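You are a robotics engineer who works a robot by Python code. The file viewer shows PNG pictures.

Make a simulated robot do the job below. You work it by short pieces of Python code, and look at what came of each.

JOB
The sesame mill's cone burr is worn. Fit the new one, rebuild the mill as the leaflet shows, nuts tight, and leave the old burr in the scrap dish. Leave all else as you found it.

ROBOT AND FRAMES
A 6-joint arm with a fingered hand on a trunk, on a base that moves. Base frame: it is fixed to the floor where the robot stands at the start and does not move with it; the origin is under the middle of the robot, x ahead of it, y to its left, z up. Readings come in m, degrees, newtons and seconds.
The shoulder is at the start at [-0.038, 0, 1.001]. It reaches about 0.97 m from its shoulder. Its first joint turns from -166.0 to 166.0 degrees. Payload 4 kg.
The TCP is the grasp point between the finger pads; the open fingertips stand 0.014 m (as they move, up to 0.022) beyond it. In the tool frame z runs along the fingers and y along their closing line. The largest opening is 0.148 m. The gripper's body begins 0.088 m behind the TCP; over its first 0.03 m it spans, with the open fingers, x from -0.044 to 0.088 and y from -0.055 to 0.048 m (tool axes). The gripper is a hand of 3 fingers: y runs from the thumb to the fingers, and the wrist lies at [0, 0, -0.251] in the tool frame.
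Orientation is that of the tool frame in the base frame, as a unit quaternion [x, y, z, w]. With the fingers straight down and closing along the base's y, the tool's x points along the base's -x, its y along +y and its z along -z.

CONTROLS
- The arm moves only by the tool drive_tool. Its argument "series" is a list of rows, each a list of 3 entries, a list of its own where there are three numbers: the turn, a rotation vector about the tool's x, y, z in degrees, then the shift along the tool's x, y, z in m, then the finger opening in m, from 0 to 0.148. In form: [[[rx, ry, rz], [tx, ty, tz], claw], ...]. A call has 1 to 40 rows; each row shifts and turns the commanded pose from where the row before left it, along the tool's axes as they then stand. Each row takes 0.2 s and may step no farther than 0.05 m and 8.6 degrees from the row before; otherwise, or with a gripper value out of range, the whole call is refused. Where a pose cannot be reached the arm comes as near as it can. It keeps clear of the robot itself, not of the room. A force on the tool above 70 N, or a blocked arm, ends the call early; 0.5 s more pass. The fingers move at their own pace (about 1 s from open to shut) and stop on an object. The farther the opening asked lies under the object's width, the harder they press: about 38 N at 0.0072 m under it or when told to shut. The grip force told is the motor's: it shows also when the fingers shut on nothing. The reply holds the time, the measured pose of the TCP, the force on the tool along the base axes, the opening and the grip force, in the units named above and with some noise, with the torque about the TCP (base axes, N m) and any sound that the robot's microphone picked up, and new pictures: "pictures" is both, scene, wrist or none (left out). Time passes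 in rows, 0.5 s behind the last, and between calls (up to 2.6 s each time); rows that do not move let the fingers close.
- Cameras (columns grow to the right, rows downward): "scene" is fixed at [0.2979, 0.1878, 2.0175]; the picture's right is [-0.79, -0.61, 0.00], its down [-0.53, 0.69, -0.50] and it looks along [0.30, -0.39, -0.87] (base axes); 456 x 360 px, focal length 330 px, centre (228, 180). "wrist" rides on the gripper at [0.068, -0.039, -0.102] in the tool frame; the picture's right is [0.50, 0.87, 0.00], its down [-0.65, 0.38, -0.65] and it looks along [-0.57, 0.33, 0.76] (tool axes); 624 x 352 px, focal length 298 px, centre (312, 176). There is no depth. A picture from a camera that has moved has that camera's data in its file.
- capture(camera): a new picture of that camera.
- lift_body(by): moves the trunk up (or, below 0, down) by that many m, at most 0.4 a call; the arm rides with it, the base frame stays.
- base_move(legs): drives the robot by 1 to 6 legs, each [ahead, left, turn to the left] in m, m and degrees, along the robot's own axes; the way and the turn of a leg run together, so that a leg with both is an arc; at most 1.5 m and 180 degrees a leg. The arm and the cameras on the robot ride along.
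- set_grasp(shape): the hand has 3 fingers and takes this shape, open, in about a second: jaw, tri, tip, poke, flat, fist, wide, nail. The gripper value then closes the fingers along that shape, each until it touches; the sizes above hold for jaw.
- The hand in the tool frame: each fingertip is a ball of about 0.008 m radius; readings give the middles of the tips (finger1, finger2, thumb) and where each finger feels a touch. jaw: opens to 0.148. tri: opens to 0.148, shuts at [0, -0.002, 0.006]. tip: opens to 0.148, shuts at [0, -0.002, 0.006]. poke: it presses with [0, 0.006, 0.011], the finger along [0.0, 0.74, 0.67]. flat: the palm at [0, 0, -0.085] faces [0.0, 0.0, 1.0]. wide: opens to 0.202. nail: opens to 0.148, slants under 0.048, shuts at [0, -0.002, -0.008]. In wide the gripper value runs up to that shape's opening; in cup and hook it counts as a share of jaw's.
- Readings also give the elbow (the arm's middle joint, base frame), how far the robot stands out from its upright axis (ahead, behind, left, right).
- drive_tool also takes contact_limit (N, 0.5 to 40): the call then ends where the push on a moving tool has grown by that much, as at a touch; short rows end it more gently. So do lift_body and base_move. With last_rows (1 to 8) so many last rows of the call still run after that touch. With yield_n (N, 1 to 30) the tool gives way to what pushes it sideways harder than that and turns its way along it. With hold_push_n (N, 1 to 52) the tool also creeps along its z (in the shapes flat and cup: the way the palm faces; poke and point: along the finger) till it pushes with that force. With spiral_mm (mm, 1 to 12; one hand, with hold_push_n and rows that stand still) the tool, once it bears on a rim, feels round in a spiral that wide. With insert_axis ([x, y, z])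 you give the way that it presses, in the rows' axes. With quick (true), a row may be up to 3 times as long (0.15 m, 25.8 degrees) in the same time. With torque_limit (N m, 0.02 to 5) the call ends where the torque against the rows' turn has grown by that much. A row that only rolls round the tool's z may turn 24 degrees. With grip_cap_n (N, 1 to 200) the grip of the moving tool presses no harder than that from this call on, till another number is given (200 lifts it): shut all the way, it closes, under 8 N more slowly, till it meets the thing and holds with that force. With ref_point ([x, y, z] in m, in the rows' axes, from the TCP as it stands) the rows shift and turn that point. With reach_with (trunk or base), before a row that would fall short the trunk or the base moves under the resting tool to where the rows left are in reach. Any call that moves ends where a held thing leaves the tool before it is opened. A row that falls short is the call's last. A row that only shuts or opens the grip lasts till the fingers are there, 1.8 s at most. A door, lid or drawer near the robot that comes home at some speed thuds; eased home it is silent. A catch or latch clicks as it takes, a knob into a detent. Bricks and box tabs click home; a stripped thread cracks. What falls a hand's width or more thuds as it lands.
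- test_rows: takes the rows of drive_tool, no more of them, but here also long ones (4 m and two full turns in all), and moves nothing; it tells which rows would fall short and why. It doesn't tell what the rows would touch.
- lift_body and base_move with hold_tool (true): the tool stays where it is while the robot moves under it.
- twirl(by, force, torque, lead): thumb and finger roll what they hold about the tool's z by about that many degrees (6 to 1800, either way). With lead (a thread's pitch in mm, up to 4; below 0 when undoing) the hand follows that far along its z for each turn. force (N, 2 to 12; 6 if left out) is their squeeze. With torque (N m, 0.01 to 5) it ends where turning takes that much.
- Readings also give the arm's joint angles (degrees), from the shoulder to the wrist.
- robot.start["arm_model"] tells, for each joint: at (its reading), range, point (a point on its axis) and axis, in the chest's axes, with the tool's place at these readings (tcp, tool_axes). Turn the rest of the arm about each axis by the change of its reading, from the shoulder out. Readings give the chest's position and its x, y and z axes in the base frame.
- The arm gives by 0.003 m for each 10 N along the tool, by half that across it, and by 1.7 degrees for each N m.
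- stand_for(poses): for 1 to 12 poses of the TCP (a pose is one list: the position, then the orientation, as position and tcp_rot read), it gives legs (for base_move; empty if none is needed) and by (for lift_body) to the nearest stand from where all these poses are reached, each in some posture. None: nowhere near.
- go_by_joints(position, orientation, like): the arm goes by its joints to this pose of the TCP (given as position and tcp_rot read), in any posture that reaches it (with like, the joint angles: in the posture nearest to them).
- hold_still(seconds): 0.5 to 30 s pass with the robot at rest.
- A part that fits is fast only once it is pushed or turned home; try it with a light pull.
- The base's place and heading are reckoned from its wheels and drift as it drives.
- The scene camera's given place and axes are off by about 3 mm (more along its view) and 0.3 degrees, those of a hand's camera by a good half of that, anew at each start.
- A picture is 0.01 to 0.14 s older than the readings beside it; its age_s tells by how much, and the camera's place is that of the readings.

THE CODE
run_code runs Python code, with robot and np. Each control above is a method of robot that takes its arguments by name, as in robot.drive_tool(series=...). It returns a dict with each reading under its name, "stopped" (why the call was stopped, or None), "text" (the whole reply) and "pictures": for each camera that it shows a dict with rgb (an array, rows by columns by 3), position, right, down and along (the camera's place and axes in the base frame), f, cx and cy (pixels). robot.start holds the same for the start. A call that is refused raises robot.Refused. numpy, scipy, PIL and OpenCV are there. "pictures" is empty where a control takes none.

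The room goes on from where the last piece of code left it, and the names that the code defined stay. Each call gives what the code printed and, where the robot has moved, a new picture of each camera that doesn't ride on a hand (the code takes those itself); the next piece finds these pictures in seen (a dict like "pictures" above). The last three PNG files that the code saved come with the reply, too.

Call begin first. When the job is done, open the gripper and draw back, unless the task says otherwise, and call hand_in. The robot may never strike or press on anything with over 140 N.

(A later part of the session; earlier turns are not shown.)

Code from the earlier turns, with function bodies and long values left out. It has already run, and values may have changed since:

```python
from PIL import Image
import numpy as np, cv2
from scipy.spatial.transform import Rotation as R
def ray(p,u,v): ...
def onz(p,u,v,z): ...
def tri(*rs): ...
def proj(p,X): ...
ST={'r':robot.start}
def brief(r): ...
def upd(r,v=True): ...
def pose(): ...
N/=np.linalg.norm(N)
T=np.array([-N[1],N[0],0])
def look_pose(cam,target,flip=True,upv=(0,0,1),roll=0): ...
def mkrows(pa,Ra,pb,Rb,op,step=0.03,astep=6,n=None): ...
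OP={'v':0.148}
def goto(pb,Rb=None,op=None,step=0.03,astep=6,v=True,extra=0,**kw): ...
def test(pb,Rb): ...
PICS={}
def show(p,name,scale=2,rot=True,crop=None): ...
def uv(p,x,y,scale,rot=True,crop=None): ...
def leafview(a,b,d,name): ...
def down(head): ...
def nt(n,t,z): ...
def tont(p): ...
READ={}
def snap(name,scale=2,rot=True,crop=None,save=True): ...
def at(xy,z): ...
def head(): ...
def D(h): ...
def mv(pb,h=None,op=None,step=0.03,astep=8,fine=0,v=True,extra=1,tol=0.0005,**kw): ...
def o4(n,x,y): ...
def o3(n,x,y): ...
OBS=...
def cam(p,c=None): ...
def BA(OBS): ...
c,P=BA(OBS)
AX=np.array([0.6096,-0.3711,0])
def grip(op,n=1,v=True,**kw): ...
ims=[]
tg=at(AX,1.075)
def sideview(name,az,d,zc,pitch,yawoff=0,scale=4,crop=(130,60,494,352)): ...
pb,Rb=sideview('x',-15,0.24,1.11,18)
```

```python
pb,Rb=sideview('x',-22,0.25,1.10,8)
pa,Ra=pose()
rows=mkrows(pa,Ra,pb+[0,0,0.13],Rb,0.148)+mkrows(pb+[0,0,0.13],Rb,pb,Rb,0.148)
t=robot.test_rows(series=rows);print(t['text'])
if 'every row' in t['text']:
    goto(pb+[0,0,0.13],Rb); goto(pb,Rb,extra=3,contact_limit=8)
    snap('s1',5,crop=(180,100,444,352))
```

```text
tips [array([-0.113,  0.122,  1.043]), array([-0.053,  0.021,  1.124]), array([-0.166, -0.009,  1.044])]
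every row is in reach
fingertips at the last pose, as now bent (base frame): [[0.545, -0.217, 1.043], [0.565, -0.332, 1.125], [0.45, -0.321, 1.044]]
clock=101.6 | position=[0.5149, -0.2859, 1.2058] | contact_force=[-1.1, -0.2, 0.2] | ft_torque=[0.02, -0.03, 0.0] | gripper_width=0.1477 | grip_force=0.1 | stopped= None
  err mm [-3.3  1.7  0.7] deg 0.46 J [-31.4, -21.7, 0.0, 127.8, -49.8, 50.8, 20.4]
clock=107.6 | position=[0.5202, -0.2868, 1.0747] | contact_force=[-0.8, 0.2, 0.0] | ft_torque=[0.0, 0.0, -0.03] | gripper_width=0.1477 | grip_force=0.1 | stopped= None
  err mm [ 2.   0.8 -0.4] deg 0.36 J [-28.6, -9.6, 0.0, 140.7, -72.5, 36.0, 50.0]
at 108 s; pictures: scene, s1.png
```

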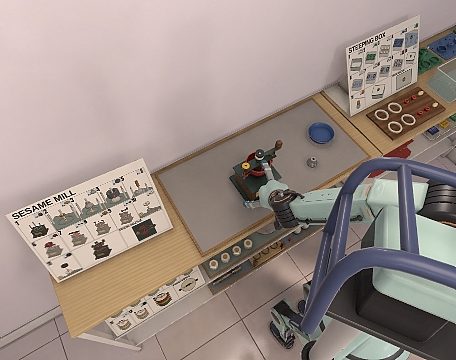

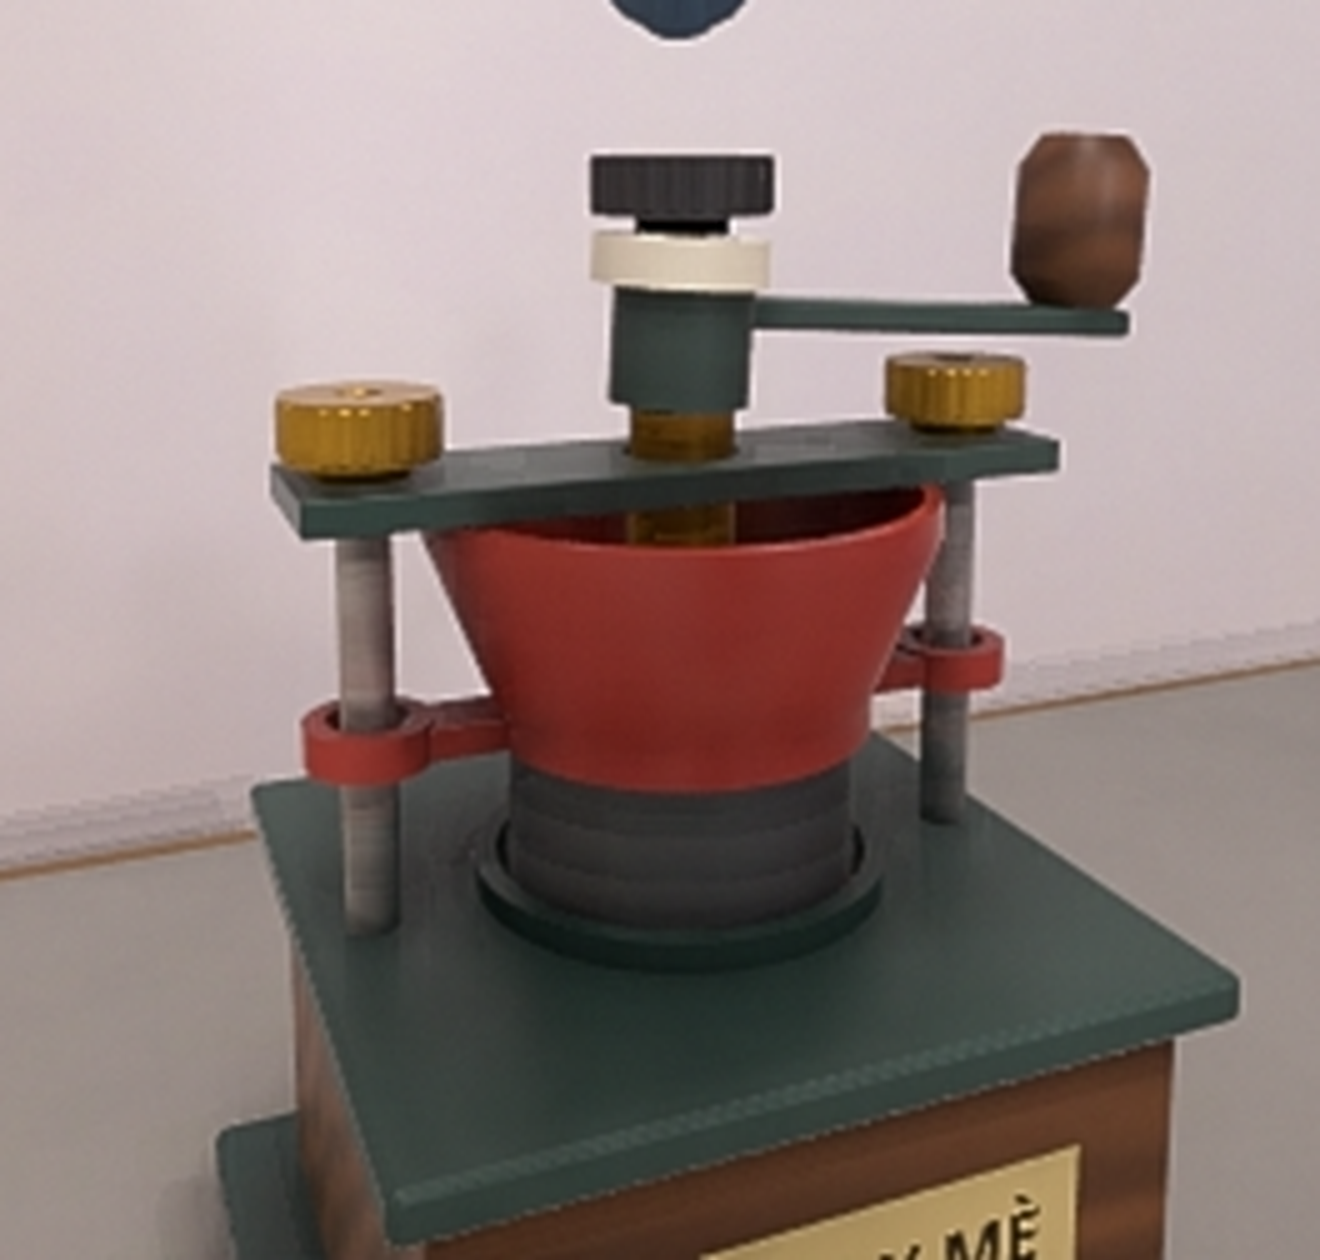

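```python
def o5(x,y): return ('s1',)+uv(PICS['s1'],x,y,5,True,(180,100))
for k,xy in dict(top=(682,155),nutL=(360,391),knob=(1083,133),bLF=(302,506),bLB=(272,466),bRF=(1060,440),pBL=(251,787),pFL=(388,1203),pFR=(1241,980)).items(): OBS[k].append(o5(*xy))
c,P=BA(OBS); CAL=c.copy()
for k in P: print(k,P[k],tont(P[k]),tont(P[k]-P['top']))
AX=at(P['top'],0)
def vplane(name,u,v,axis,rad=0):
    # point on vertical plane through axis facing camera (moved toward camera by rad) -> (lateral, z)
    q=cam(name);o,d=ray(q,u,v); f=at(axis,0)-at(o,0); f/=np.linalg.norm(f)
    s=((at(axis,0)-f*rad-o)@f)/(d@f); X=o+s*d
    return round(float((X-at(axis,0))@np.cross(f,[0,0,1])),4),round(float(X[2]),4)
def m(lbl,x,y,axis,rad=0): print(lbl,vplane('s1',*o5(x,y)[1:],axis,rad))
m('blk L',590,185,AX);m('blk R',775,185,AX);m('blk bot',682,219,AX,.015);m('ivory top',682,237,AX,.015);m('ivory bot',682,292,AX,.015);m('ivL',591,260,AX);m('ivR',772,260,AX)
m('hubL',611,350,AX);m('hubR',752,350,AX);m('hub bot',682,412,AX,.0115);m('slvL',629,430,AX);m('slvR',735,430,AX);m('bridge top',682,460,AX,.009)
m('rimL',421,530,AX);m('rimR',946,505,AX);m('rim top',682,546,AX,.043);m('hop bot',682,793,AX,.031);m('hopbotL',497,720,AX);m('hopbotR',868,735,AX);m('ringL',510,810,AX);m('ringR',851,810,AX);m('seat top',682,942,AX,.035);m('seat bot',682,970,AX,.035);m('seatL',476,870,AX);m('seatR',883,870,AX)
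PL=at(P['nutL'],0)
m('nutLL',275,420,PL);m('nutLR',444,420,PL);m('nut bot',360,476,PL,.012);m('postL',337,600,PL);m('postR',393,600,PL);m('earL',303,740,PL);m('earR',431,740,PL);m('ear top',367,735,PL,.009);m('ear bot',367,786,PL,.009);m('post bot',372,935,PL,.004)
m('bridge bot',302,538,P['bLF'])
K=at(P['knob'],0)
m('knobL',1013,220,K);m('knobR',1149,220,K);m('arm top',1080,312,K,.006);m('arm bot',1080,335,K,.006)
```

```text
cal mm [ 2.5334 -0.091   0.0897] deg [-0.1107 -0.1757  0.2807] sd [0.312  0.8323 1.0304] rms px 0.43485240168701783
top [ 0.6094 -0.3711  1.1023] [ 0.7009 -0.1335  1.1023] [0. 0. 0.]
nutL [ 0.6285 -0.3207  1.0663] [ 0.7011 -0.0796  1.0663] [ 0.0002  0.0539 -0.036 ]
pBL [ 0.6945 -0.333   0.9776] [ 0.7672 -0.0679  0.9776] [ 0.0663  0.0656 -0.1247]
pFL [ 0.5716 -0.2868  0.9774] [ 0.636  -0.0679  0.9774] [-0.065   0.0657 -0.1249]
pBR [ 0.6482 -0.4563  0.976 ] [ 0.7671 -0.1996  0.976 ] [ 0.0662 -0.0661 -0.1263]
pFR [ 0.5255 -0.4092  0.9775] [ 0.6357 -0.1986  0.9775] [-0.0652 -0.0651 -0.1248]
bLF [ 0.6182 -0.3043  1.0526] [ 0.6857 -0.0678  1.0526] [-0.0153  0.0657 -0.0497]
bLB [ 0.6475 -0.3153  1.0529] [ 0.7169 -0.0679  1.0529] [ 0.016   0.0656 -0.0494]
bRF [ 0.5717 -0.4272  1.0528] [ 0.6853 -0.1993  1.0528] [-0.0156 -0.0657 -0.0495]
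bRB [ 0.6005 -0.4386  1.0517] [ 0.7163 -0.1998  1.0517] [ 0.0153 -0.0662 -0.0505]
knob [ 0.5811 -0.4476  1.1065] [ 0.7012 -0.215   1.1065] [ 0.0003 -0.0815  0.0042]
burr [ 0.4843 -0.59    0.9212] [ 0.6606 -0.3824  0.9212] [-0.0403 -0.2489 -0.1811]
blk L (-0.0151, 1.0978)
blk R (0.0155, 1.0977)
blk bot (0.0001, 1.0926)
ivory top (0.0001, 1.0898)
ivory bot (0.0001, 1.0812)
ivL (-0.015, 1.0854)
ivR (0.0151, 1.0853)
hubL (-0.0118, 1.0703)
hubR (0.0118, 1.0702)
hub bot (0.0001, 1.0616)
slvL (-0.0089, 1.0566)
slvR (0.0091, 1.0566)
bridge top (0.0001, 1.0532)
rimL (-0.0446, 1.0393)
rimR (0.0449, 1.0437)
rim top (0.0001, 1.0476)
hop bot (0.0, 1.0056)
hopbotL (-0.0322, 1.0053)
hopbotR (0.0324, 1.0028)
ringL (-0.0302, 0.9888)
ringR (0.0297, 0.989)
seat top (0.0, 0.9834)
seat bot (0.0, 0.9788)
seatL (-0.0364, 0.9776)
seatR (0.0355, 0.9779)
nutLL (-0.013, 1.0624)
nutLR (0.0127, 1.0614)
nut bot (-0.0004, 1.0555)
postL (-0.0046, 1.0333)
postR (0.0041, 1.0328)
earL (-0.0106, 1.0108)
earR (0.0095, 1.0092)
ear top (-0.0006, 1.0143)
ear bot (-0.0009, 1.0061)
post bot (-0.0008, 0.9788)
bridge bot (-0.0002, 1.0479)
knobL (-0.0127, 1.0906)
knobR (0.0117, 1.0908)
arm top (0.0, 1.074)
arm bot (0.0002, 1.0698)
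at 108 s; pictures: none, as the robot has not moved
```

```python
pa,Ra=pose()
goto(pa+[0,0,0.14],Ra,v=False)
goto(at(AX,1.2),D(60))
ST['h']=60
# camera in tool frame
Ms=[];Ps=[]
for n in ['a1','a2','a3','a4','m1','s1']:
    q=cam(n);Rr=R.from_quat(READ[n]['tcp_rot']) if n in READ else None
    if Rr is None: continue
    Ms.append(Rr.inv().as_matrix()@np.stack([q['right'],q['down'],q['along']],1));Ps.append(Rr.inv().apply(q['position']-READ[n]['position']))
print(np.array(Ps))
Mt=R.from_matrix(Ms).mean().as_matrix();Pt=np.mean(Ps,0)
CT=dict(position=Pt,right=Mt[:,0],down=Mt[:,1],along=Mt[:,2],f=298.4,cx=312,cy=176)
e=np.array([np.cos(np.radians(30)),np.sin(np.radians(30)),0]);nn=np.array([0.5,-0.866,0])
def fj(x,y,off):
    o,d=ray(CT,624-x,352-y); X=o+d*(off-o@nn)/(d@nn); return round(X@e,4),round(X[2],4)
print('jaw .04',fj(147,205,.012),fj(222,243,.009))
print('jaw 0',fj(837-624,186,.012),fj(898-624,219,.009))
print('nail .04',fj(92,1265-1056,.012),fj(202,1297-1056,.009))
print('open',fj(231/3,633/3,.012),fj(294/3,868/3,.009))
```

```text
clock=111.1 | position=[0.6103, -0.3744, 1.2004] | contact_force=[-0.6, -0.3, 0.0] | ft_torque=[0.0, -0.04, 0.03] | gripper_width=0.1477 | grip_force=0.0 | stopped= None
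  err mm [ 0.9 -3.3  0.4] deg 0.11 J [-0.8, 12.8, 0.0, 76.6, 0.0, 82.7, -57.9]
[[ 0.0699 -0.0362 -0.1046]
 [ 0.0683 -0.0376 -0.1029]
 [ 0.0688 -0.0362 -0.103 ]
 [ 0.0695 -0.0375 -0.103 ]
 [ 0.069  -0.0368 -0.102 ]]
jaw .04 (np.float64(0.0542), np.float64(-0.0461)) (np.float64(0.043), np.float64(-0.0124))
jaw 0 (np.float64(0.039), np.float64(-0.0436)) (np.float64(0.0237), np.float64(-0.0121))
nail .04 (np.float64(0.0633), np.float64(-0.0511)) (np.float64(0.0481), np.float64(-0.0185))
open (np.float64(0.0656), np.float64(-0.0521)) (np.float64(0.078), np.float64(-0.0184))
at 111 s; pictures: scene
```

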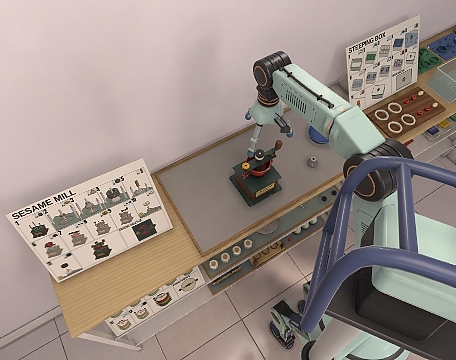

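```python
r=upd(robot.set_grasp(shape='tip'),False); print(r['text'])
grip(0.048,2)
mv(at(AX,1.13),60,fine=3)
mv(at(AX,1.104),60,fine=2,step=0.01,contact_limit=4)
def mark(name,pts,scale=4,crop=(162,60,462,312),circles=(),out=None):
    p=PICS[name];q=cam(name)
    im=np.array(Image.fromarray(p['rgb']).rotate(180).crop(crop).resize((int((crop[2]-crop[0])*scale),int((crop[3]-crop[1])*scale)),Image.LANCZOS))
    def px(X):
        u,v=proj(q,X); return (int(round(((624-u)-crop[0])*scale)),int(round(((352-v)-crop[1])*scale)))
    for X in pts: cv2.drawMarker(im,px(X),(0,255,0),cv2.MARKER_CROSS,12,1)
    for X,rad in circles:
        for a in np.linspace(0,2*np.pi,36,endpoint=False): cv2.circle(im,px(np.array(X)+rad*np.array([np.cos(a),np.sin(a),0])),1,(0,255,255),-1)
    Image.fromarray(im).save((out or name)+'.png')
snap('g1',save=False); mark('g1',[P['top']],circles=[(P['top'],0.0153)])
```

```text
clock: 112.0
position: [0.6096, -0.3745, 1.1991]
tcp_rot: [0.428, 0.904, 0.0, 0.0]
contact_force: [-0.1, -0.7, -0.4]
ft_torque: [-0.04, 0.01, -0.01]
gripper_width: 0.1477
grip_force: 0.1
shape: tip
fingertips: [[0.0711, 0.0413, 0.0061], [-0.0713, 0.0411, 0.0067], [-0.0001, -0.0824, 0.0058]]
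joint angles: [-0.9, 12.7, 0.0, 76.7, -0.1, 82.6, -57.9]
elbow: [0.2797, -0.2646, 1.457]
trunk travel left (down, up): [-0.27, 0.047]
robot x, y, heading: [0.1444, -0.2172, -19.2]
stands out: [0.581, 0.281, 0.363, 0.26]
chest position: [0.0923, -0.1996, 1.1252]
chest axes: [[0.9342, -0.3292, -0.1373], [0.3324, 0.9431, 0.0], [0.1295, -0.0456, 0.9905]]
op 0.048 w 0.0474 F 0.0 [[0.0268, 0.0161, 0.0061], [-0.0269, 0.0161, 0.0059], [0.0006, -0.0325, 0.0063]] [-0.2, -0.1, -0.6] None []
clock=117.5 | position=[0.6096, -0.3704, 1.1301] | contact_force=[0.2, 0.1, 0.3] | ft_torque=[0.02, -0.02, 0.02] | gripper_width=0.0479 | grip_force=0.2 | stopped= None
  err mm [0.2 0.7 0.1] deg 0.43 J [-1.3, 13.8, 0.0, 86.6, -0.2, 71.6, -57.9]
clock=120.6 | position=[0.6112, -0.3721, 1.1047] | contact_force=[0.4, 0.6, -0.9] | ft_torque=[-0.03, 0.02, 0.0] | gripper_width=0.0479 | grip_force=0.1 | stopped= None
  err mm [ 1.8 -1.   0.7] deg 0.43 J [-1.3, 15.0, 0.0, 89.1, -0.1, 68.0, -57.9]
at 121 s; pictures: scene, g1.png
```

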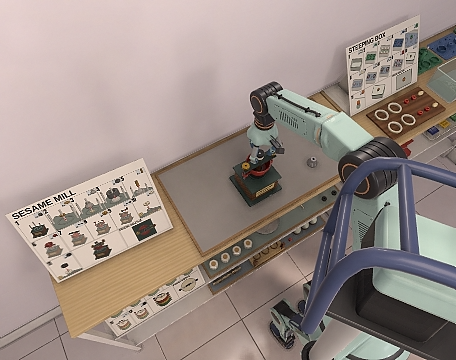

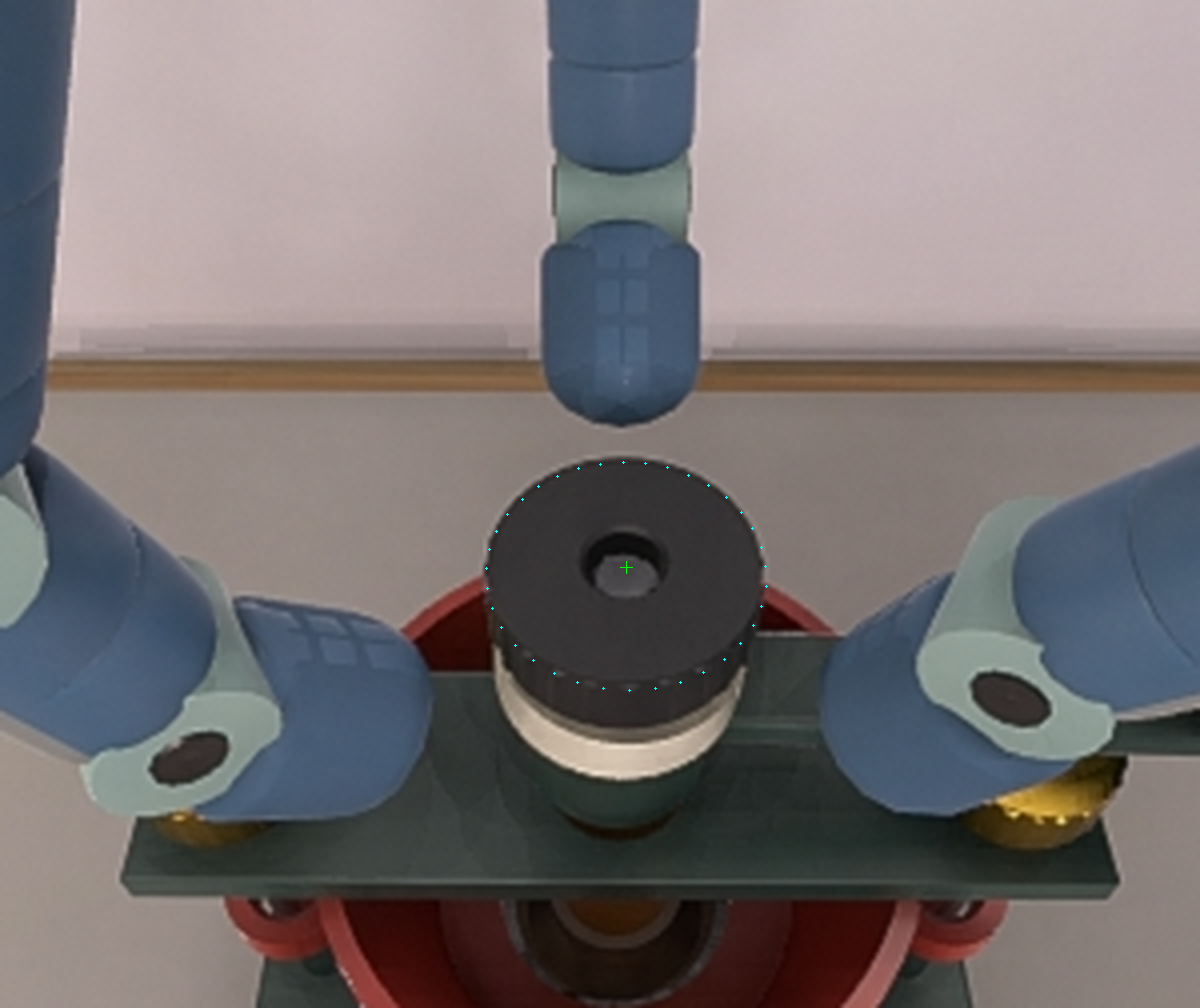

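```python
tg=at(AX,1.104)
def rel(dw,op=None,n=1,extra=0,rv=(0,0,0),**kw):
    if op is None: op=OP['v']
    OP['v']=op
    Rr=pose()[1]
    rows=[[(np.array(rv)/n).tolist(),(Rr.inv().apply(dw)/n).tolist(),float(op)]]*n+[[[0,0,0],[0,0,0],float(op)]]*extra
    return upd(robot.drive_tool(series=rows,**kw),False)
def perr(l=''):
    p,Rr=pose(); print(l,ST['r']['clock'],((p-tg)*1000).round(1),np.degrees((D(ST['h']).inv()*Rr).as_rotvec()).round(2))
for i in range(4):
    upd(robot.hold_still(seconds=0.5),False);perr('hold')
for i in range(5):
    p,Rr=pose(); rel((tg-p)*0.7,extra=1); perr('corr')
    upd(robot.hold_still(seconds=0.5),False);perr('hold')
```

```text
hold 121.1 [ 1.8 -1.   0.7] [-0.1   0.05 -0.4 ]
hold 121.6 [ 1.8 -1.   0.7] [-0.1   0.05 -0.4 ]
hold 122.1 [ 1.8 -1.   0.7] [-0.1   0.05 -0.4 ]
hold 122.7 [ 1.8 -1.   0.7] [-0.1   0.05 -0.4 ]
corr 123.3 [1.7 0.1 0.8] [-0.1   0.05 -0.4 ]
hold 123.8 [1.7 0.2 0.8] [-0.1   0.05 -0.4 ]
corr 124.3 [-1.5  0.7 -0.4] [-0.1   0.05 -0.4 ]
hold 124.8 [-1.4  0.6 -0.3] [-0.1   0.05 -0.4 ]
corr 125.4 [ 0.2 -0.3  0.3] [ 0.   0.  -0.4]
hold 125.9 [ 0.1 -0.2  0.4] [-0.1   0.05 -0.4 ]
corr 126.3 [-1.8 -1.   0.4] [-0.1   0.05 -0.4 ]
hold 126.8 [-1.8 -1.1  0.5] [-0.1   0.05 -0.4 ]
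corr 127.3 [ 1.4  0.2 -0.4] [ 0.   0.  -0.4]
hold 127.8 [ 1.4  0.1 -0.4] [-0.1   0.05 -0.4 ]
at 128 s; pictures: scene
```

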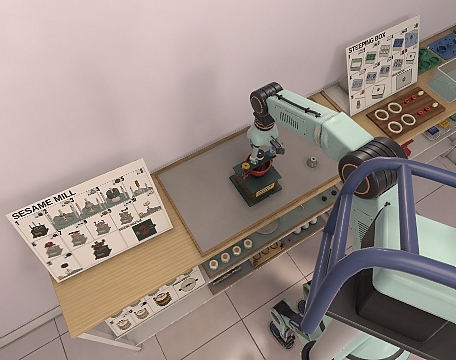

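```python
for dw in [(0,0,0),(0,0,0),(1e-5,0,0),(1e-5,0,0),(-1e-4,0,0),(-1e-4,0,0),(-3e-4,0,0),(-3e-4,0,0),(-3e-4,0,0),(0,0,0),(0,0,0),(0,0,5e-4),(0,0,-5e-4),(0,0,0.002),(0,0,-0.002)]:
    rel(np.array(dw),extra=2); perr(str(dw))
```

```text
(0, 0, 0) 128.5 [ 1.4  0.1 -0.4] [-0.1   0.05 -0.4 ]
(0, 0, 0) 129.2 [ 1.4  0.1 -0.4] [-0.1   0.05 -0.4 ]
(1e-05, 0, 0) 129.9 [ 1.4  0.1 -0.4] [-0.1   0.05 -0.4 ]
(1e-05, 0, 0) 130.6 [ 1.4  0.1 -0.4] [-0.1   0.05 -0.4 ]
(-0.0001, 0, 0) 131.3 [ 0.2  0.9 -0.9] [-0.1   0.05 -0.4 ]
(-0.0001, 0, 0) 132.1 [ 0.6 -0.6  0.4] [-0.1   0.05 -0.4 ]
(-0.0003, 0, 0) 132.8 [ 0.7 -0.6  0.4] [-0.1   0.05 -0.4 ]
(-0.0003, 0, 0) 133.5 [ 0.6 -0.6  0.4] [-0.1   0.05 -0.4 ]
(-0.0003, 0, 0) 134.2 [ 0.6 -0.6  0.4] [-0.1   0.05 -0.4 ]
(0, 0, 0) 134.9 [ 0.6 -0.6  0.4] [-0.1   0.05 -0.4 ]
(0, 0, 0) 135.6 [ 0.7 -0.6  0.4] [-0.1   0.05 -0.4 ]
(0, 0, 0.0005) 136.3 [ 0.7 -0.6  0.4] [-0.1   0.05 -0.4 ]
(0, 0, -0.0005) 137.0 [ 2.1 -0.6  0.4] [-0.1   0.05 -0.4 ]
(0, 0, 0.002) 137.7 [0.6 0.2 1.3] [-0.1   0.05 -0.4 ]
(0, 0, -0.002) 138.4 [ 1.5 -0.1 -0.3] [-0.1   0.05 -0.4 ]
at 138 s; pictures: scene
```

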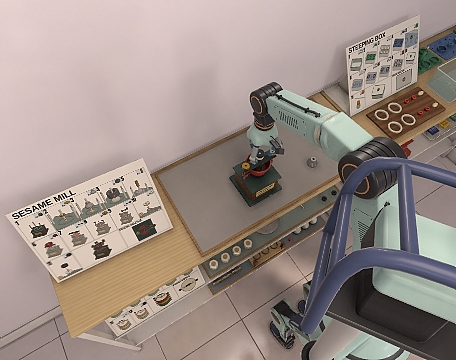

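```python
def settle(t,tol=0.0006,ztol=0.001,n=10,v=True,**kw):
    t=np.array(t,float)
    for i in range(n):
        p,Rr=pose(); e=t-p
        rv=np.degrees((Rr.inv()*D(ST['h'])).as_rotvec())
        if np.linalg.norm(e[:2])<=tol and abs(e[2])<=ztol and np.linalg.norm(rv[:2])<0.35: break
        r=rel(e*(0.8 if np.linalg.norm(e)>0.002 else 0.45),rv=rv*0.5,extra=1,**kw)
        if r['stopped']: print('STOP',r['stopped']); break
    p,Rr=pose()
    if v: print('settled',i,((p-t)*1000).round(1),np.degrees((D(ST['h']).inv()*Rr).as_rotvec()).round(2),'F',ST['r']['contact_force'])
settle(tg)
r=grip(0.0,4,grip_cap_n=8); print(r['text'])
snap('g2',save=False); mark('g2',[P['top']],circles=[(P['top'],0.0153)])
```

```text
settled 5 [ 0.6 -0.1  0.9] [ 0.   0.  -0.4] F [0.5, 0.1, 0.3]
op 0.0 w 0.0248 F 7.6 [[0.018, 0.0103, 0.0063], [-0.0182, 0.0102, 0.0047], [0.0005, -0.0204, 0.0058]] [-0.4, -0.4, 0.2] None ['touch: [[0.0136, 0.0062, 0.0058], [-0.0126, 0.0073, 0.005], [0.0008, -0.0147, 0.0066]]']
clock: 143.3
position: [0.6099, -0.3713, 1.1045]
tcp_rot: [0.424, 0.906, 0.0, 0.0]
contact_force: [-0.4, -0.4, 0.2]
mean force: [-0.18, -0.07, 0.11]
ft_torque: [-0.02, 0.01, -0.01]
gripper_width: 0.0248
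grip_force: 7.6
shape: tip
fingertips: [[0.018, 0.0103, 0.0063], [-0.0182, 0.0102, 0.0047], [0.0005, -0.0204, 0.0058]]
touch: [[0.0136, 0.0062, 0.0058], [-0.0126, 0.0073, 0.005], [0.0008, -0.0147, 0.0066]]
joint angles: [-1.2, 15.0, 0.0, 89.4, -0.2, 67.7, -58.0]
elbow: [0.2945, -0.2651, 1.4477]
joints allow a turn about the tool's z of: [230.0, -110.0]
trunk travel left (down, up): [-0.27, 0.047]
robot x, y, heading: [0.1444, -0.2172, -19.2]
stands out: [0.551, 0.281, 0.363, 0.26]
chest position: [0.0923, -0.1997, 1.1252]
chest axes: [[0.9342, -0.3292, -0.1374], [0.3324, 0.9431, 0.0001], [0.1295, -0.0457, 0.9905]]
at 143 s; pictures: scene, g2.png
```

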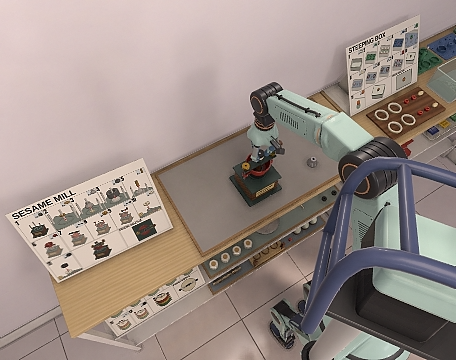

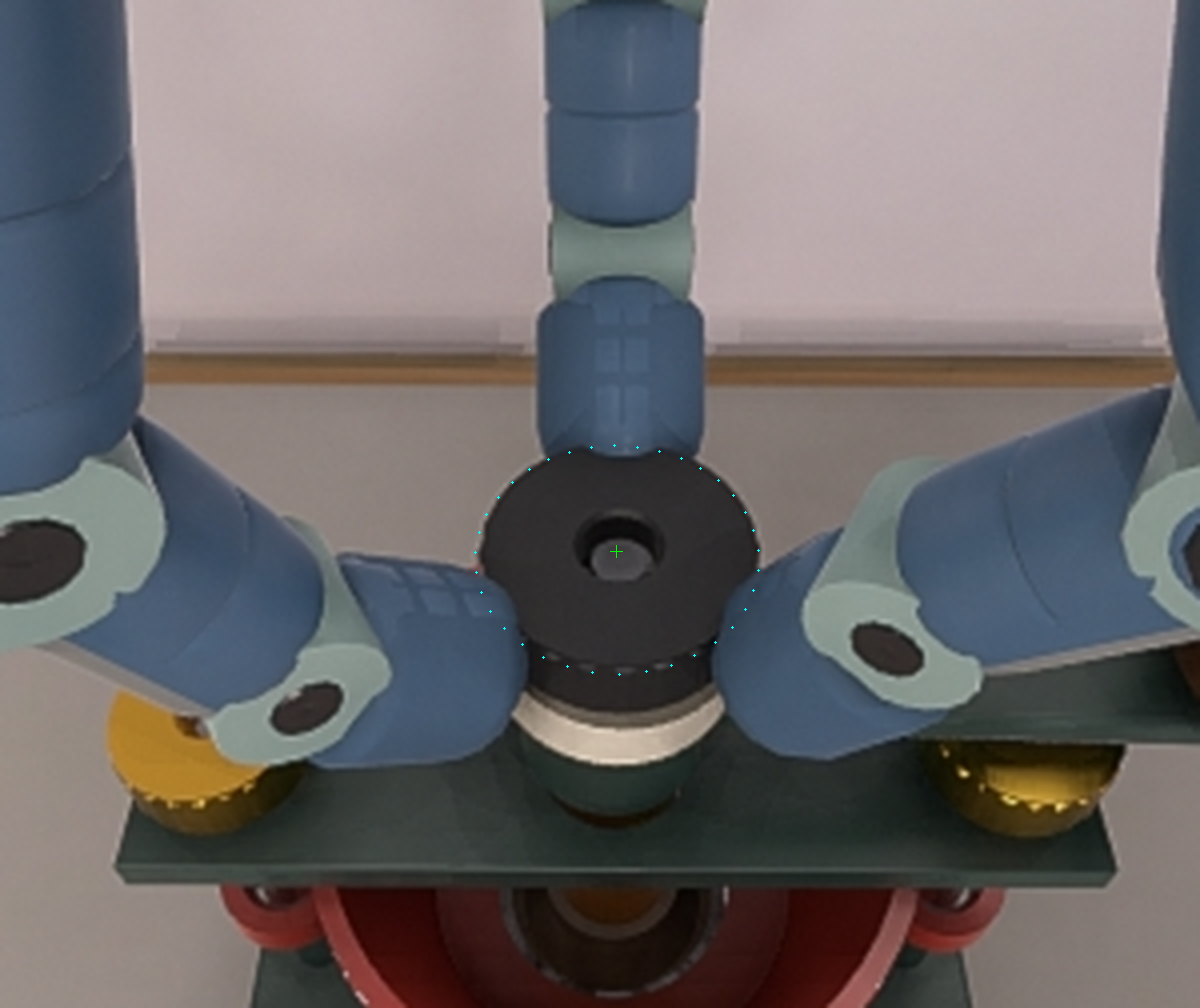

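```python
grip(0.0,3,grip_cap_n=20)
def turn(deg,n=1,dz=0,extra=0,**kw):
    # deg>0 = clockwise seen from above (tighten); dz up
    r=upd(robot.drive_tool(series=[[[0,0,deg/n],[0,0,-dz/n],float(OP['v'])]]*n+[[[0,0,0],[0,0,0],float(OP['v'])]]*extra,**kw),False)
    ST['h']=head() if r['stopped'] else ST['h']-deg
    return r
def extra_lines(r):
    skip=('clock','position','tcp_rot','contact_force','ft_torque','gripper_width','grip_force','shape','fingertips','joint angles','elbow','joints allow','trunk travel','robot x','stands out','chest','touch:','mean force')
    return [l for l in r['text'].split('\n') if not l.startswith(skip)]
def st(l=''):
    r=ST['r'];print(l,'h %.1f'%head(),'rel',(tont(np.array(r['position'])-AX)*1000).round(1),'F',r.get('mean force',r['contact_force']),'T',r['ft_torque'],'w',r['gripper_width'],'g',r['grip_force'],extra_lines(r))
for i in range(10):
    turn(-3); st()
```

```text
op 0.0 w 0.025 F 19.9 [[0.0165, 0.0097, 0.0054], [-0.0169, 0.0096, 0.0048], [-0.0003, -0.0191, 0.0042]] [0.9, -2.2, 0.5] None ['touch: [[0.0138, 0.0071, 0.0051], [-0.013, 0.0072, 0.0048], [0.0007, -0.0136, 0.0052]]']
 h 62.9 rel [   0.1   -0.1 1104. ] F [1.5, -1.4, -0.1] T [-0.03, 0.01, -0.08] w 0.0255 g 19.9 []
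 h 66.0 rel [  -0.2    0.1 1104. ] F [1.1, -1.4, 0.2] T [-0.02, -0.02, -0.14] w 0.0255 g 19.8 []
 h 68.9 rel [  -0.2    0.1 1103.9] F [-0.7, -1.6, 0.3] T [0.01, 0.0, -0.14] w 0.0255 g 20.2 []
 h 71.8 rel [  -0.4    0.  1104. ] F [-3.5, -1.1, 0.1] T [-0.02, 0.0, -0.18] w 0.0251 g 19.9 []
 h 74.4 rel [  -0.6    0.4 1103.8] F [-1.6, -4.0, 0.4] T [-0.07, 0.03, -0.25] w 0.025 g 19.8 []
 h 77.6 rel [  -0.7    0.2 1103.6] F [-1.7, -5.2, 0.0] T [-0.03, -0.03, -0.3] w 0.025 g 20.2 []
 h 80.5 rel [  -0.7   -0.2 1103.6] F [-2.7, -3.2, 0.2] T [-0.03, 0.02, -0.34] w 0.0249 g 20.2 []
 h 83.5 rel [   0.5    0.1 1105. ] F [-2.1, -1.6, 0.6] T [-0.02, -0.01, -0.36] w 0.0251 g 20.0 []
 h 86.4 rel [   1.    -0.1 1105.2] F [1.7, -5.0, -0.6] T [0.0, -0.03, -0.19] w 0.0251 g 20.0 []
 h 90.0 rel [   3.5   -2.9 1103.3] F [3.1, -6.3, 0.4] T [-0.02, 0.03, 0.01] w 0.0248 g 19.6 []
at 150 s; pictures: scene
```

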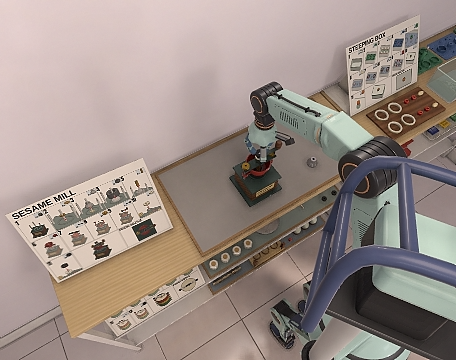

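```python
print(ST['r']['text'])
snap('g3',save=False); mark('g3',[P[k] for k in P],circles=[(P['top'],0.0153)],crop=(130,60,494,352))
```

```text
clock: 150.1
position: [0.6117, -0.3751, 1.1033]
tcp_rot: [0.178, 0.984, -0.001, 0.002]
contact_force: [3.1, -6.3, 0.4]
ft_torque: [-0.02, 0.03, 0.01]
gripper_width: 0.0248
grip_force: 19.6
shape: tip
fingertips: [[0.0205, 0.0042, 0.0053], [-0.0128, 0.0138, 0.004], [0.0003, -0.0179, 0.0046]]
touch: [[0.0159, 0.0042, 0.0054], [-0.0087, 0.0107, 0.0035], [0.0008, -0.0126, 0.0051]]
joint angles: [-1.2, 15.0, 0.0, 89.3, -0.3, 67.5, -87.6]
elbow: [0.2906, -0.266, 1.4504]
joints allow a turn about the tool's z of: [260.0, -80.0]
trunk travel left (down, up): [-0.27, 0.047]
robot x, y, heading: [0.1444, -0.2172, -19.2]
stands out: [0.547, 0.281, 0.362, 0.26]
chest position: [0.0939, -0.2013, 1.1239]
chest axes: [[0.9341, -0.3292, -0.1381], [0.3324, 0.9431, 0.0006], [0.13, -0.0465, 0.9904]]
at 150 s; pictures: g3.png
```

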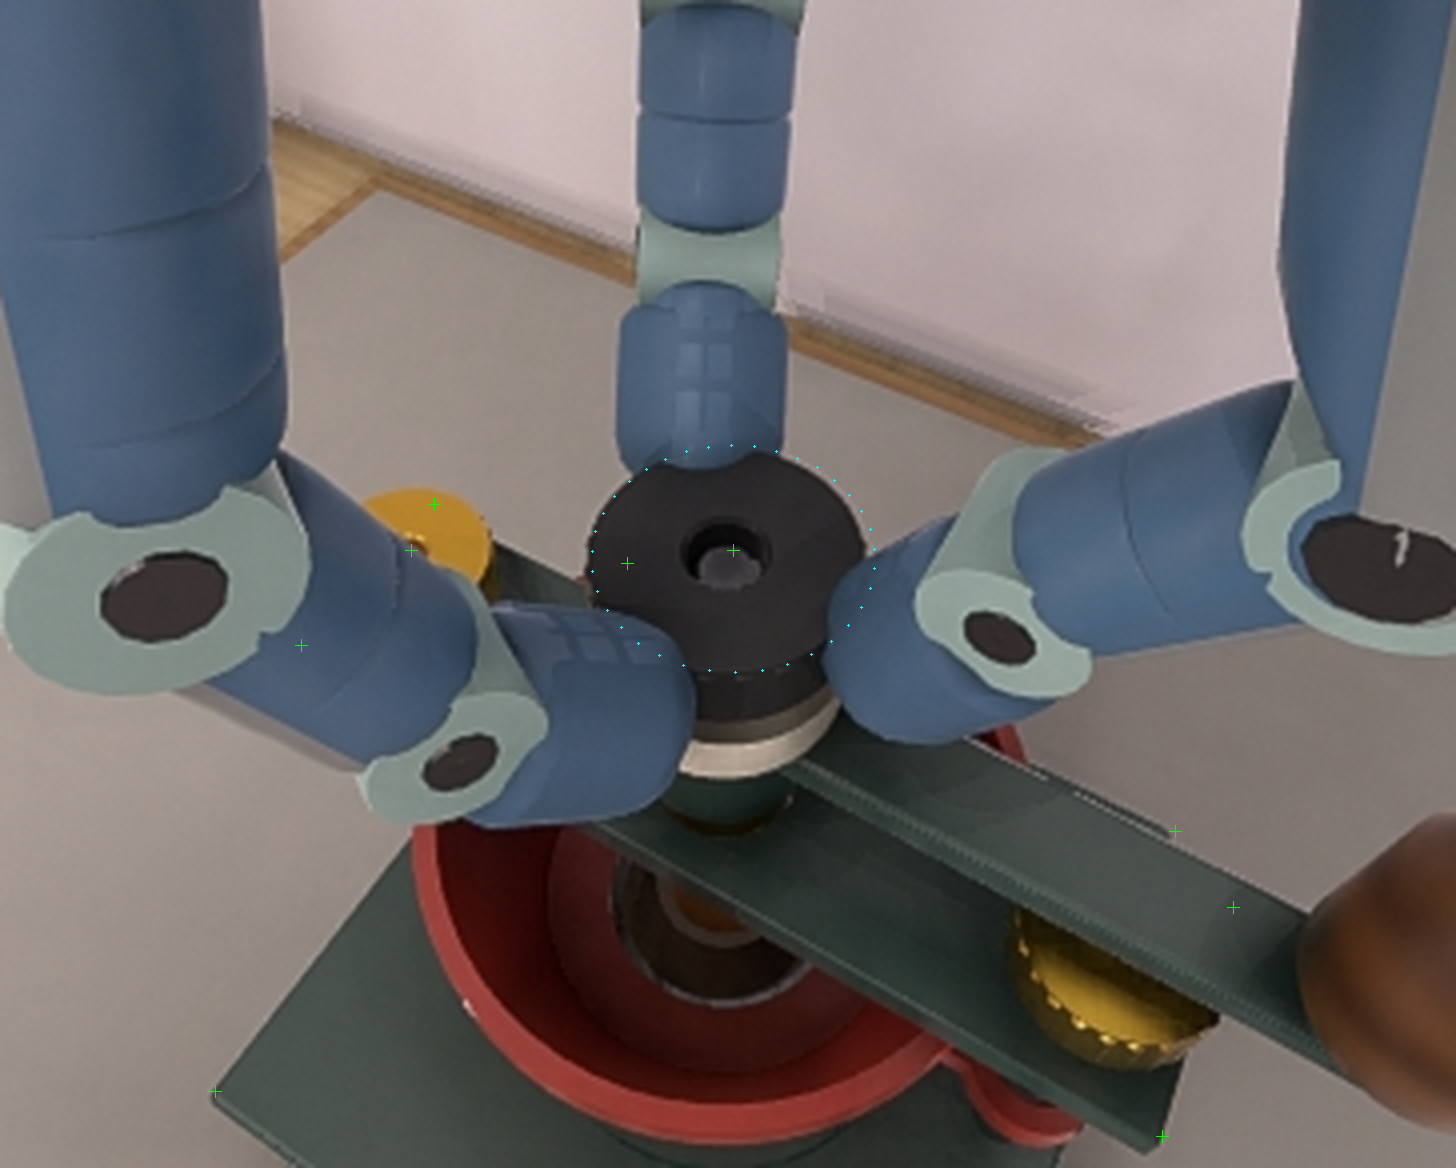

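```python
grip(0.044,3,grip_cap_n=8); st()
mv(tg,60); settle(tg)
snap('g4',save=False); mark('g4',[P[k] for k in P],circles=[(P['top'],0.0153)],crop=(130,60,494,352))
r=upd(robot.twirl(by=-90,force=6)); print(r['text'])
snap('g5',save=False); mark('g5',[P[k] for k in P],circles=[(P['top'],0.0153)],crop=(130,60,494,352))
```

```text
op 0.044 w 0.0429 F 0.0 [[0.0262, 0.0148, 0.0054], [-0.0258, 0.0151, 0.0055], [0.0008, -0.0301, 0.0065]] [0.9, -0.2, 0.1] None []
 h 90.2 rel [   2.6   -1.5 1102.6] F [-0.59, 0.02, 0.09] T [-0.01, 0.01, 0.02] w 0.0429 g 0.0 []
clock=154.3 | position=[0.6069, -0.3693, 1.1053] | contact_force=[0.0, 0.5, -0.2] | ft_torque=[-0.02, 0.01, -0.02] | gripper_width=0.0429 | grip_force=0.1 | stopped= None
  err mm [-2.5  1.8  1.3] deg 0.34 J [-1.5, 14.6, 0.0, 89.7, -0.3, 68.2, -57.1]
settled 7 [ 0.4 -0.4 -0.3] [ 0.05 -0.15 -0.14] F [0.7, 0.1, 0.2]
clock=166.8 | position=[0.6102, -0.3731, 1.1044] | contact_force=[0.4, -0.9, 0.3] | ft_torque=[0.01, -0.02, 0.0] | gripper_width=0.0337 | grip_force=0.0 | stopped= None
clock: 166.8
position: [0.6102, -0.3731, 1.1044]
tcp_rot: [-0.335, 0.942, 0.002, -0.001]
contact_force: [0.4, -0.9, 0.3]
mean force: [0.4, -0.09, 0.24]
ft_torque: [0.01, -0.02, 0.0]
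gripper_width: 0.0337
grip_force: 0.0
shape: tip
fingertips: [[0.0211, 0.0124, 0.0057], [-0.0215, 0.0118, 0.0058], [0.0005, -0.0249, 0.0061]]
joint angles: [-1.1, 15.3, 0.0, 88.8, 0.0, 68.2, -147.4]
elbow: [0.293, -0.2685, 1.4474]
trunk travel left (down, up): [-0.27, 0.047]
robot x, y, heading: [0.1444, -0.2172, -19.2]
stands out: [0.552, 0.281, 0.363, 0.26]
chest position: [0.0921, -0.1999, 1.1242]
chest axes: [[0.9342, -0.3292, -0.1373], [0.3324, 0.9431, 0.0], [0.1295, -0.0456, 0.9905]]
fingers rolled: -90.0
strokes: 2
at 167 s; pictures: scene, g4.png, g5.png
```

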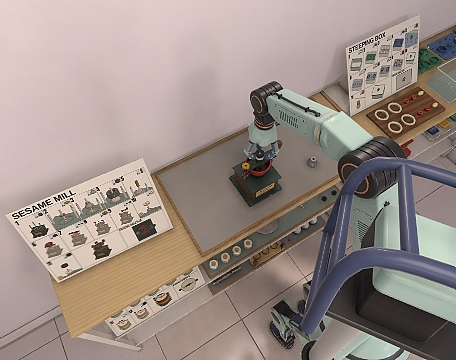

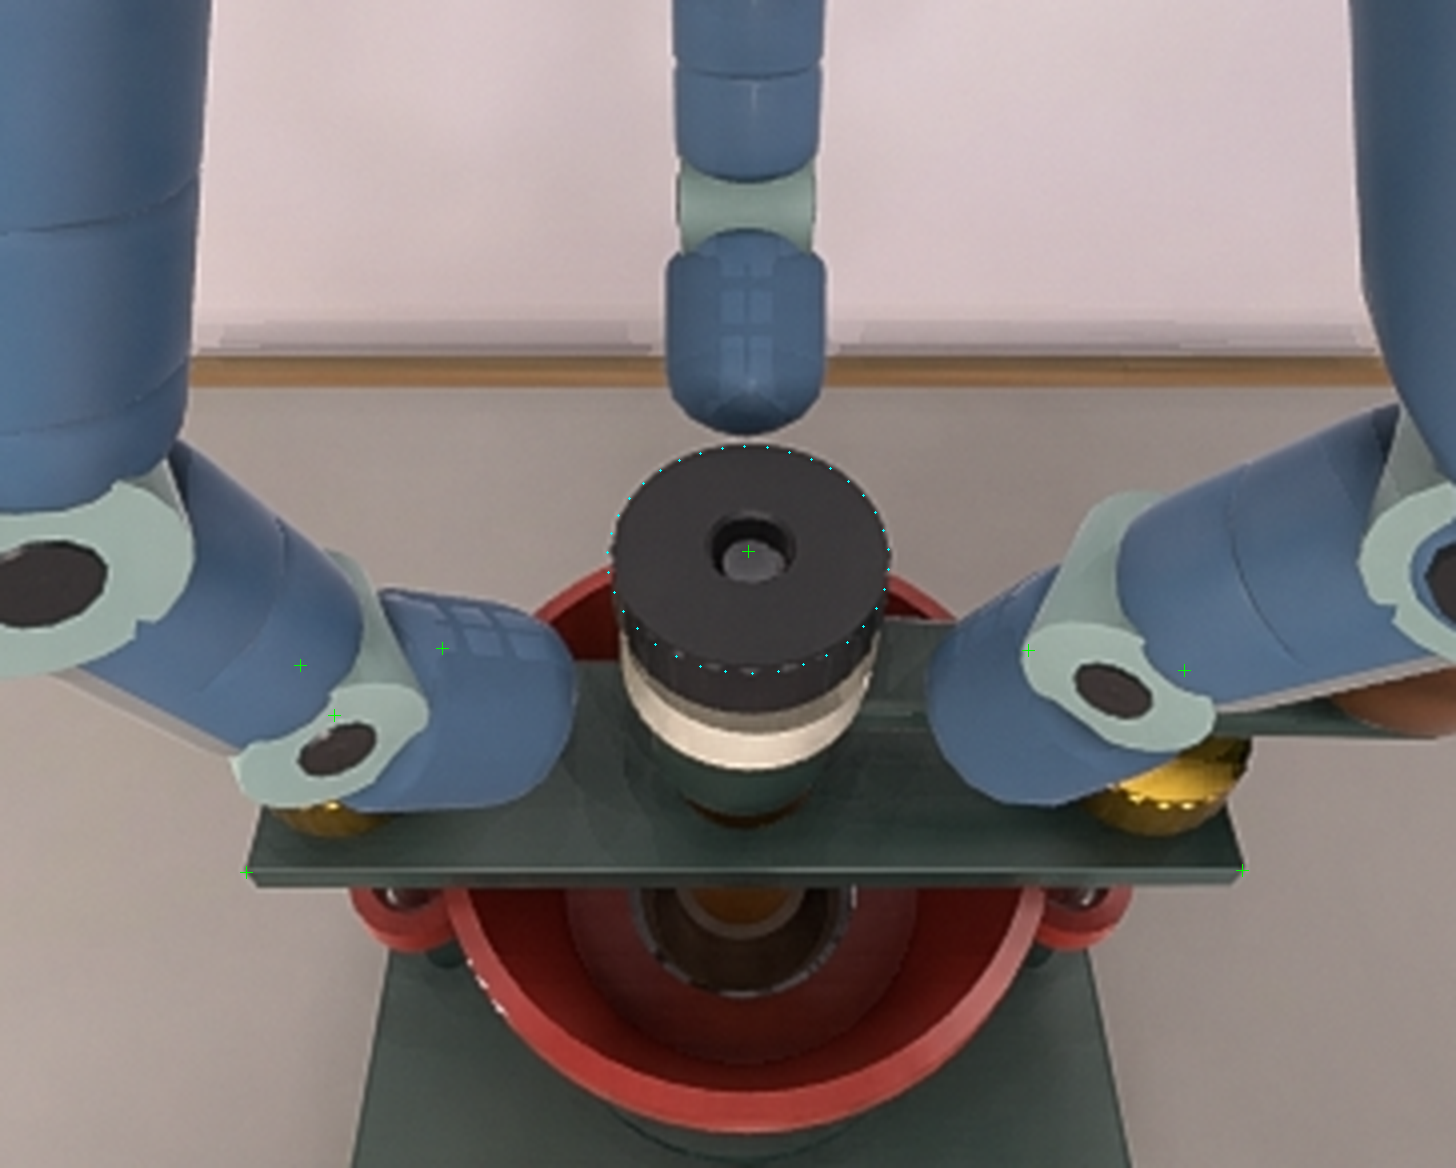

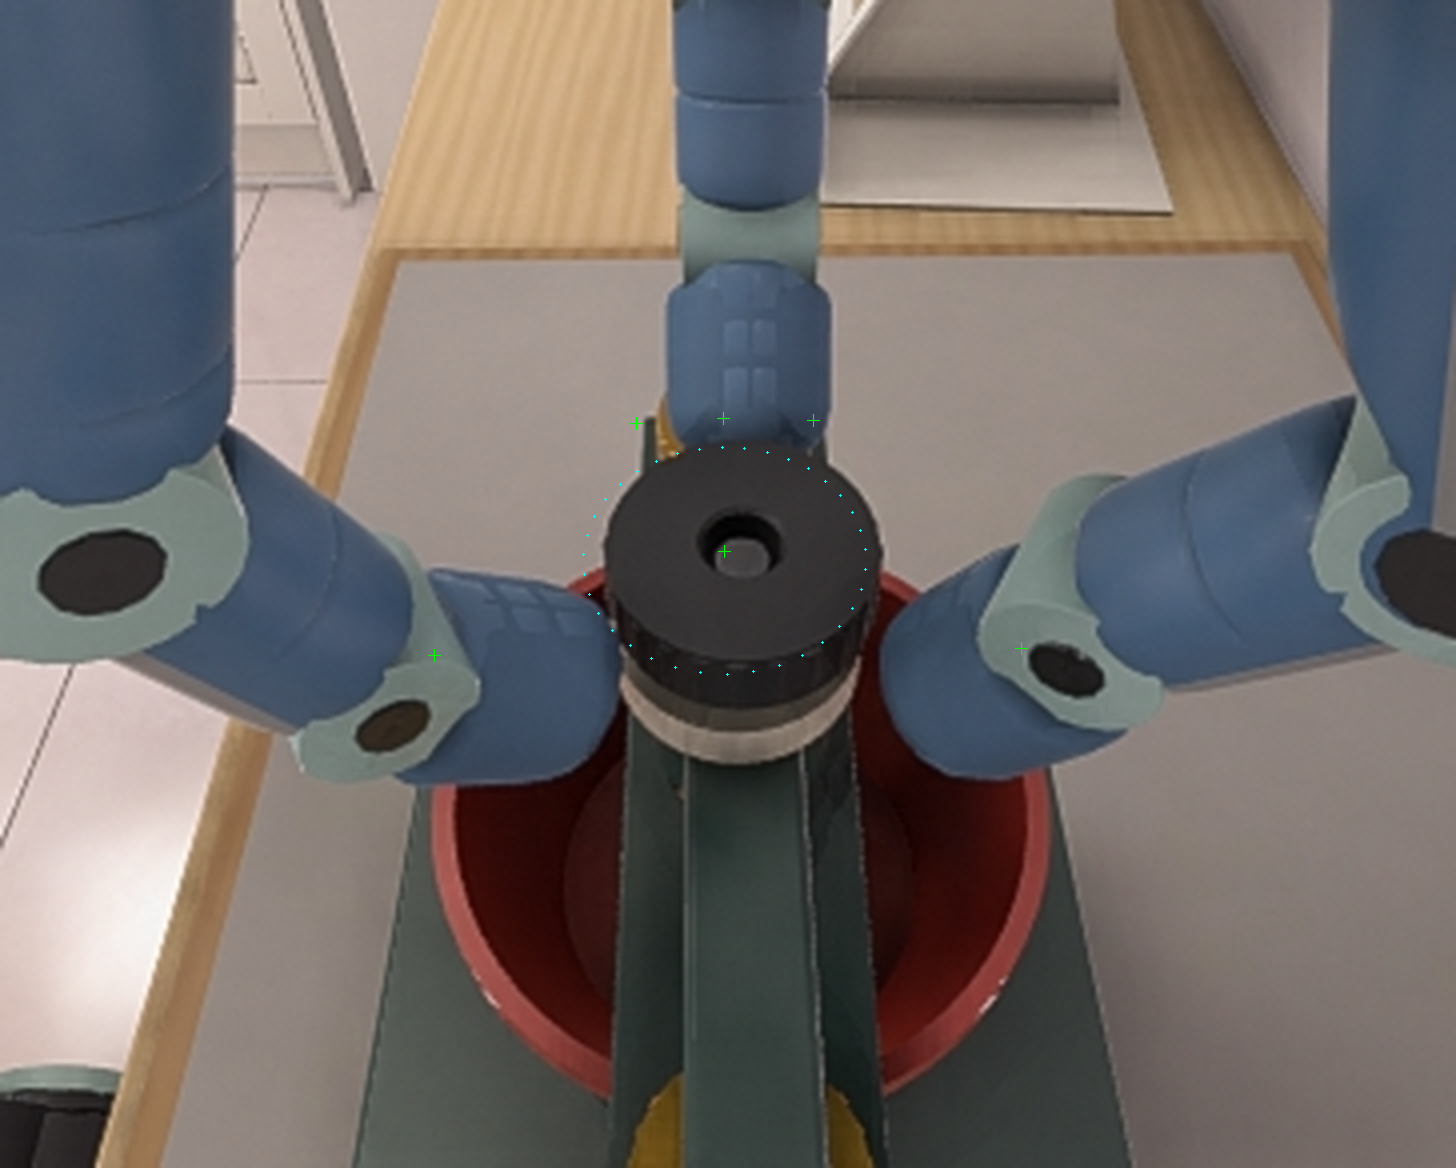

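```python
ST['h']=150
grip(0.046,2)
mv(tg,150,extra=3)
snap('g6',save=False); mark('g6',[P[k] for k in P],circles=[(P['top'],0.0153)],crop=(212,130,412,352))
mv(tg,60,extra=3)
snap('g7',save=False); mark('g7',[P[k] for k in P],circles=[(P['top'],0.0153)],crop=(180,130,444,352))
mv(tg,-30,extra=3)
snap('g8',save=False); mark('g8',[P[k] for k in P],circles=[(P['top'],0.0153)],crop=(212,130,412,352))
```

```text
op 0.046 w 0.0464 F 0.2 [[0.0269, 0.0147, 0.0058], [-0.0269, 0.0161, 0.0058], [-0.0002, -0.0314, 0.0057]] [0.9, -0.7, 0.2] None []
clock=168.5 | position=[0.611, -0.3707, 1.1042] | contact_force=[-0.2, 0.3, -0.3] | ft_torque=[0.02, 0.0, -0.01] | gripper_width=0.0464 | grip_force=0.2 | stopped= None
  err mm [1.6 0.4 0.2] deg 0.21 J [-1.3, 15.1, 0.0, 89.1, -0.1, 68.1, -147.7]
clock=171.6 | position=[0.6101, -0.3711, 1.1045] | contact_force=[-0.2, 0.6, -0.4] | ft_torque=[0.01, -0.01, -0.03] | gripper_width=0.0464 | grip_force=0.1 | stopped= None
  err mm [0.7 0.  0.5] deg 0.29 J [-1.3, 14.7, 0.0, 89.7, -0.1, 67.5, -57.6]
clock=174.7 | position=[0.6098, -0.3708, 1.1045] | contact_force=[-0.1, -0.3, -0.9] | ft_torque=[0.0, -0.01, 0.02] | gripper_width=0.0464 | grip_force=0.1 | stopped= None
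  err mm [0.4 0.3 0.5] deg 0.31 J [-1.4, 14.8, 0.0, 89.5, -0.5, 67.8, 32.6]
at 175 s; pictures: scene, g6.png, g7.png, g8.png
```

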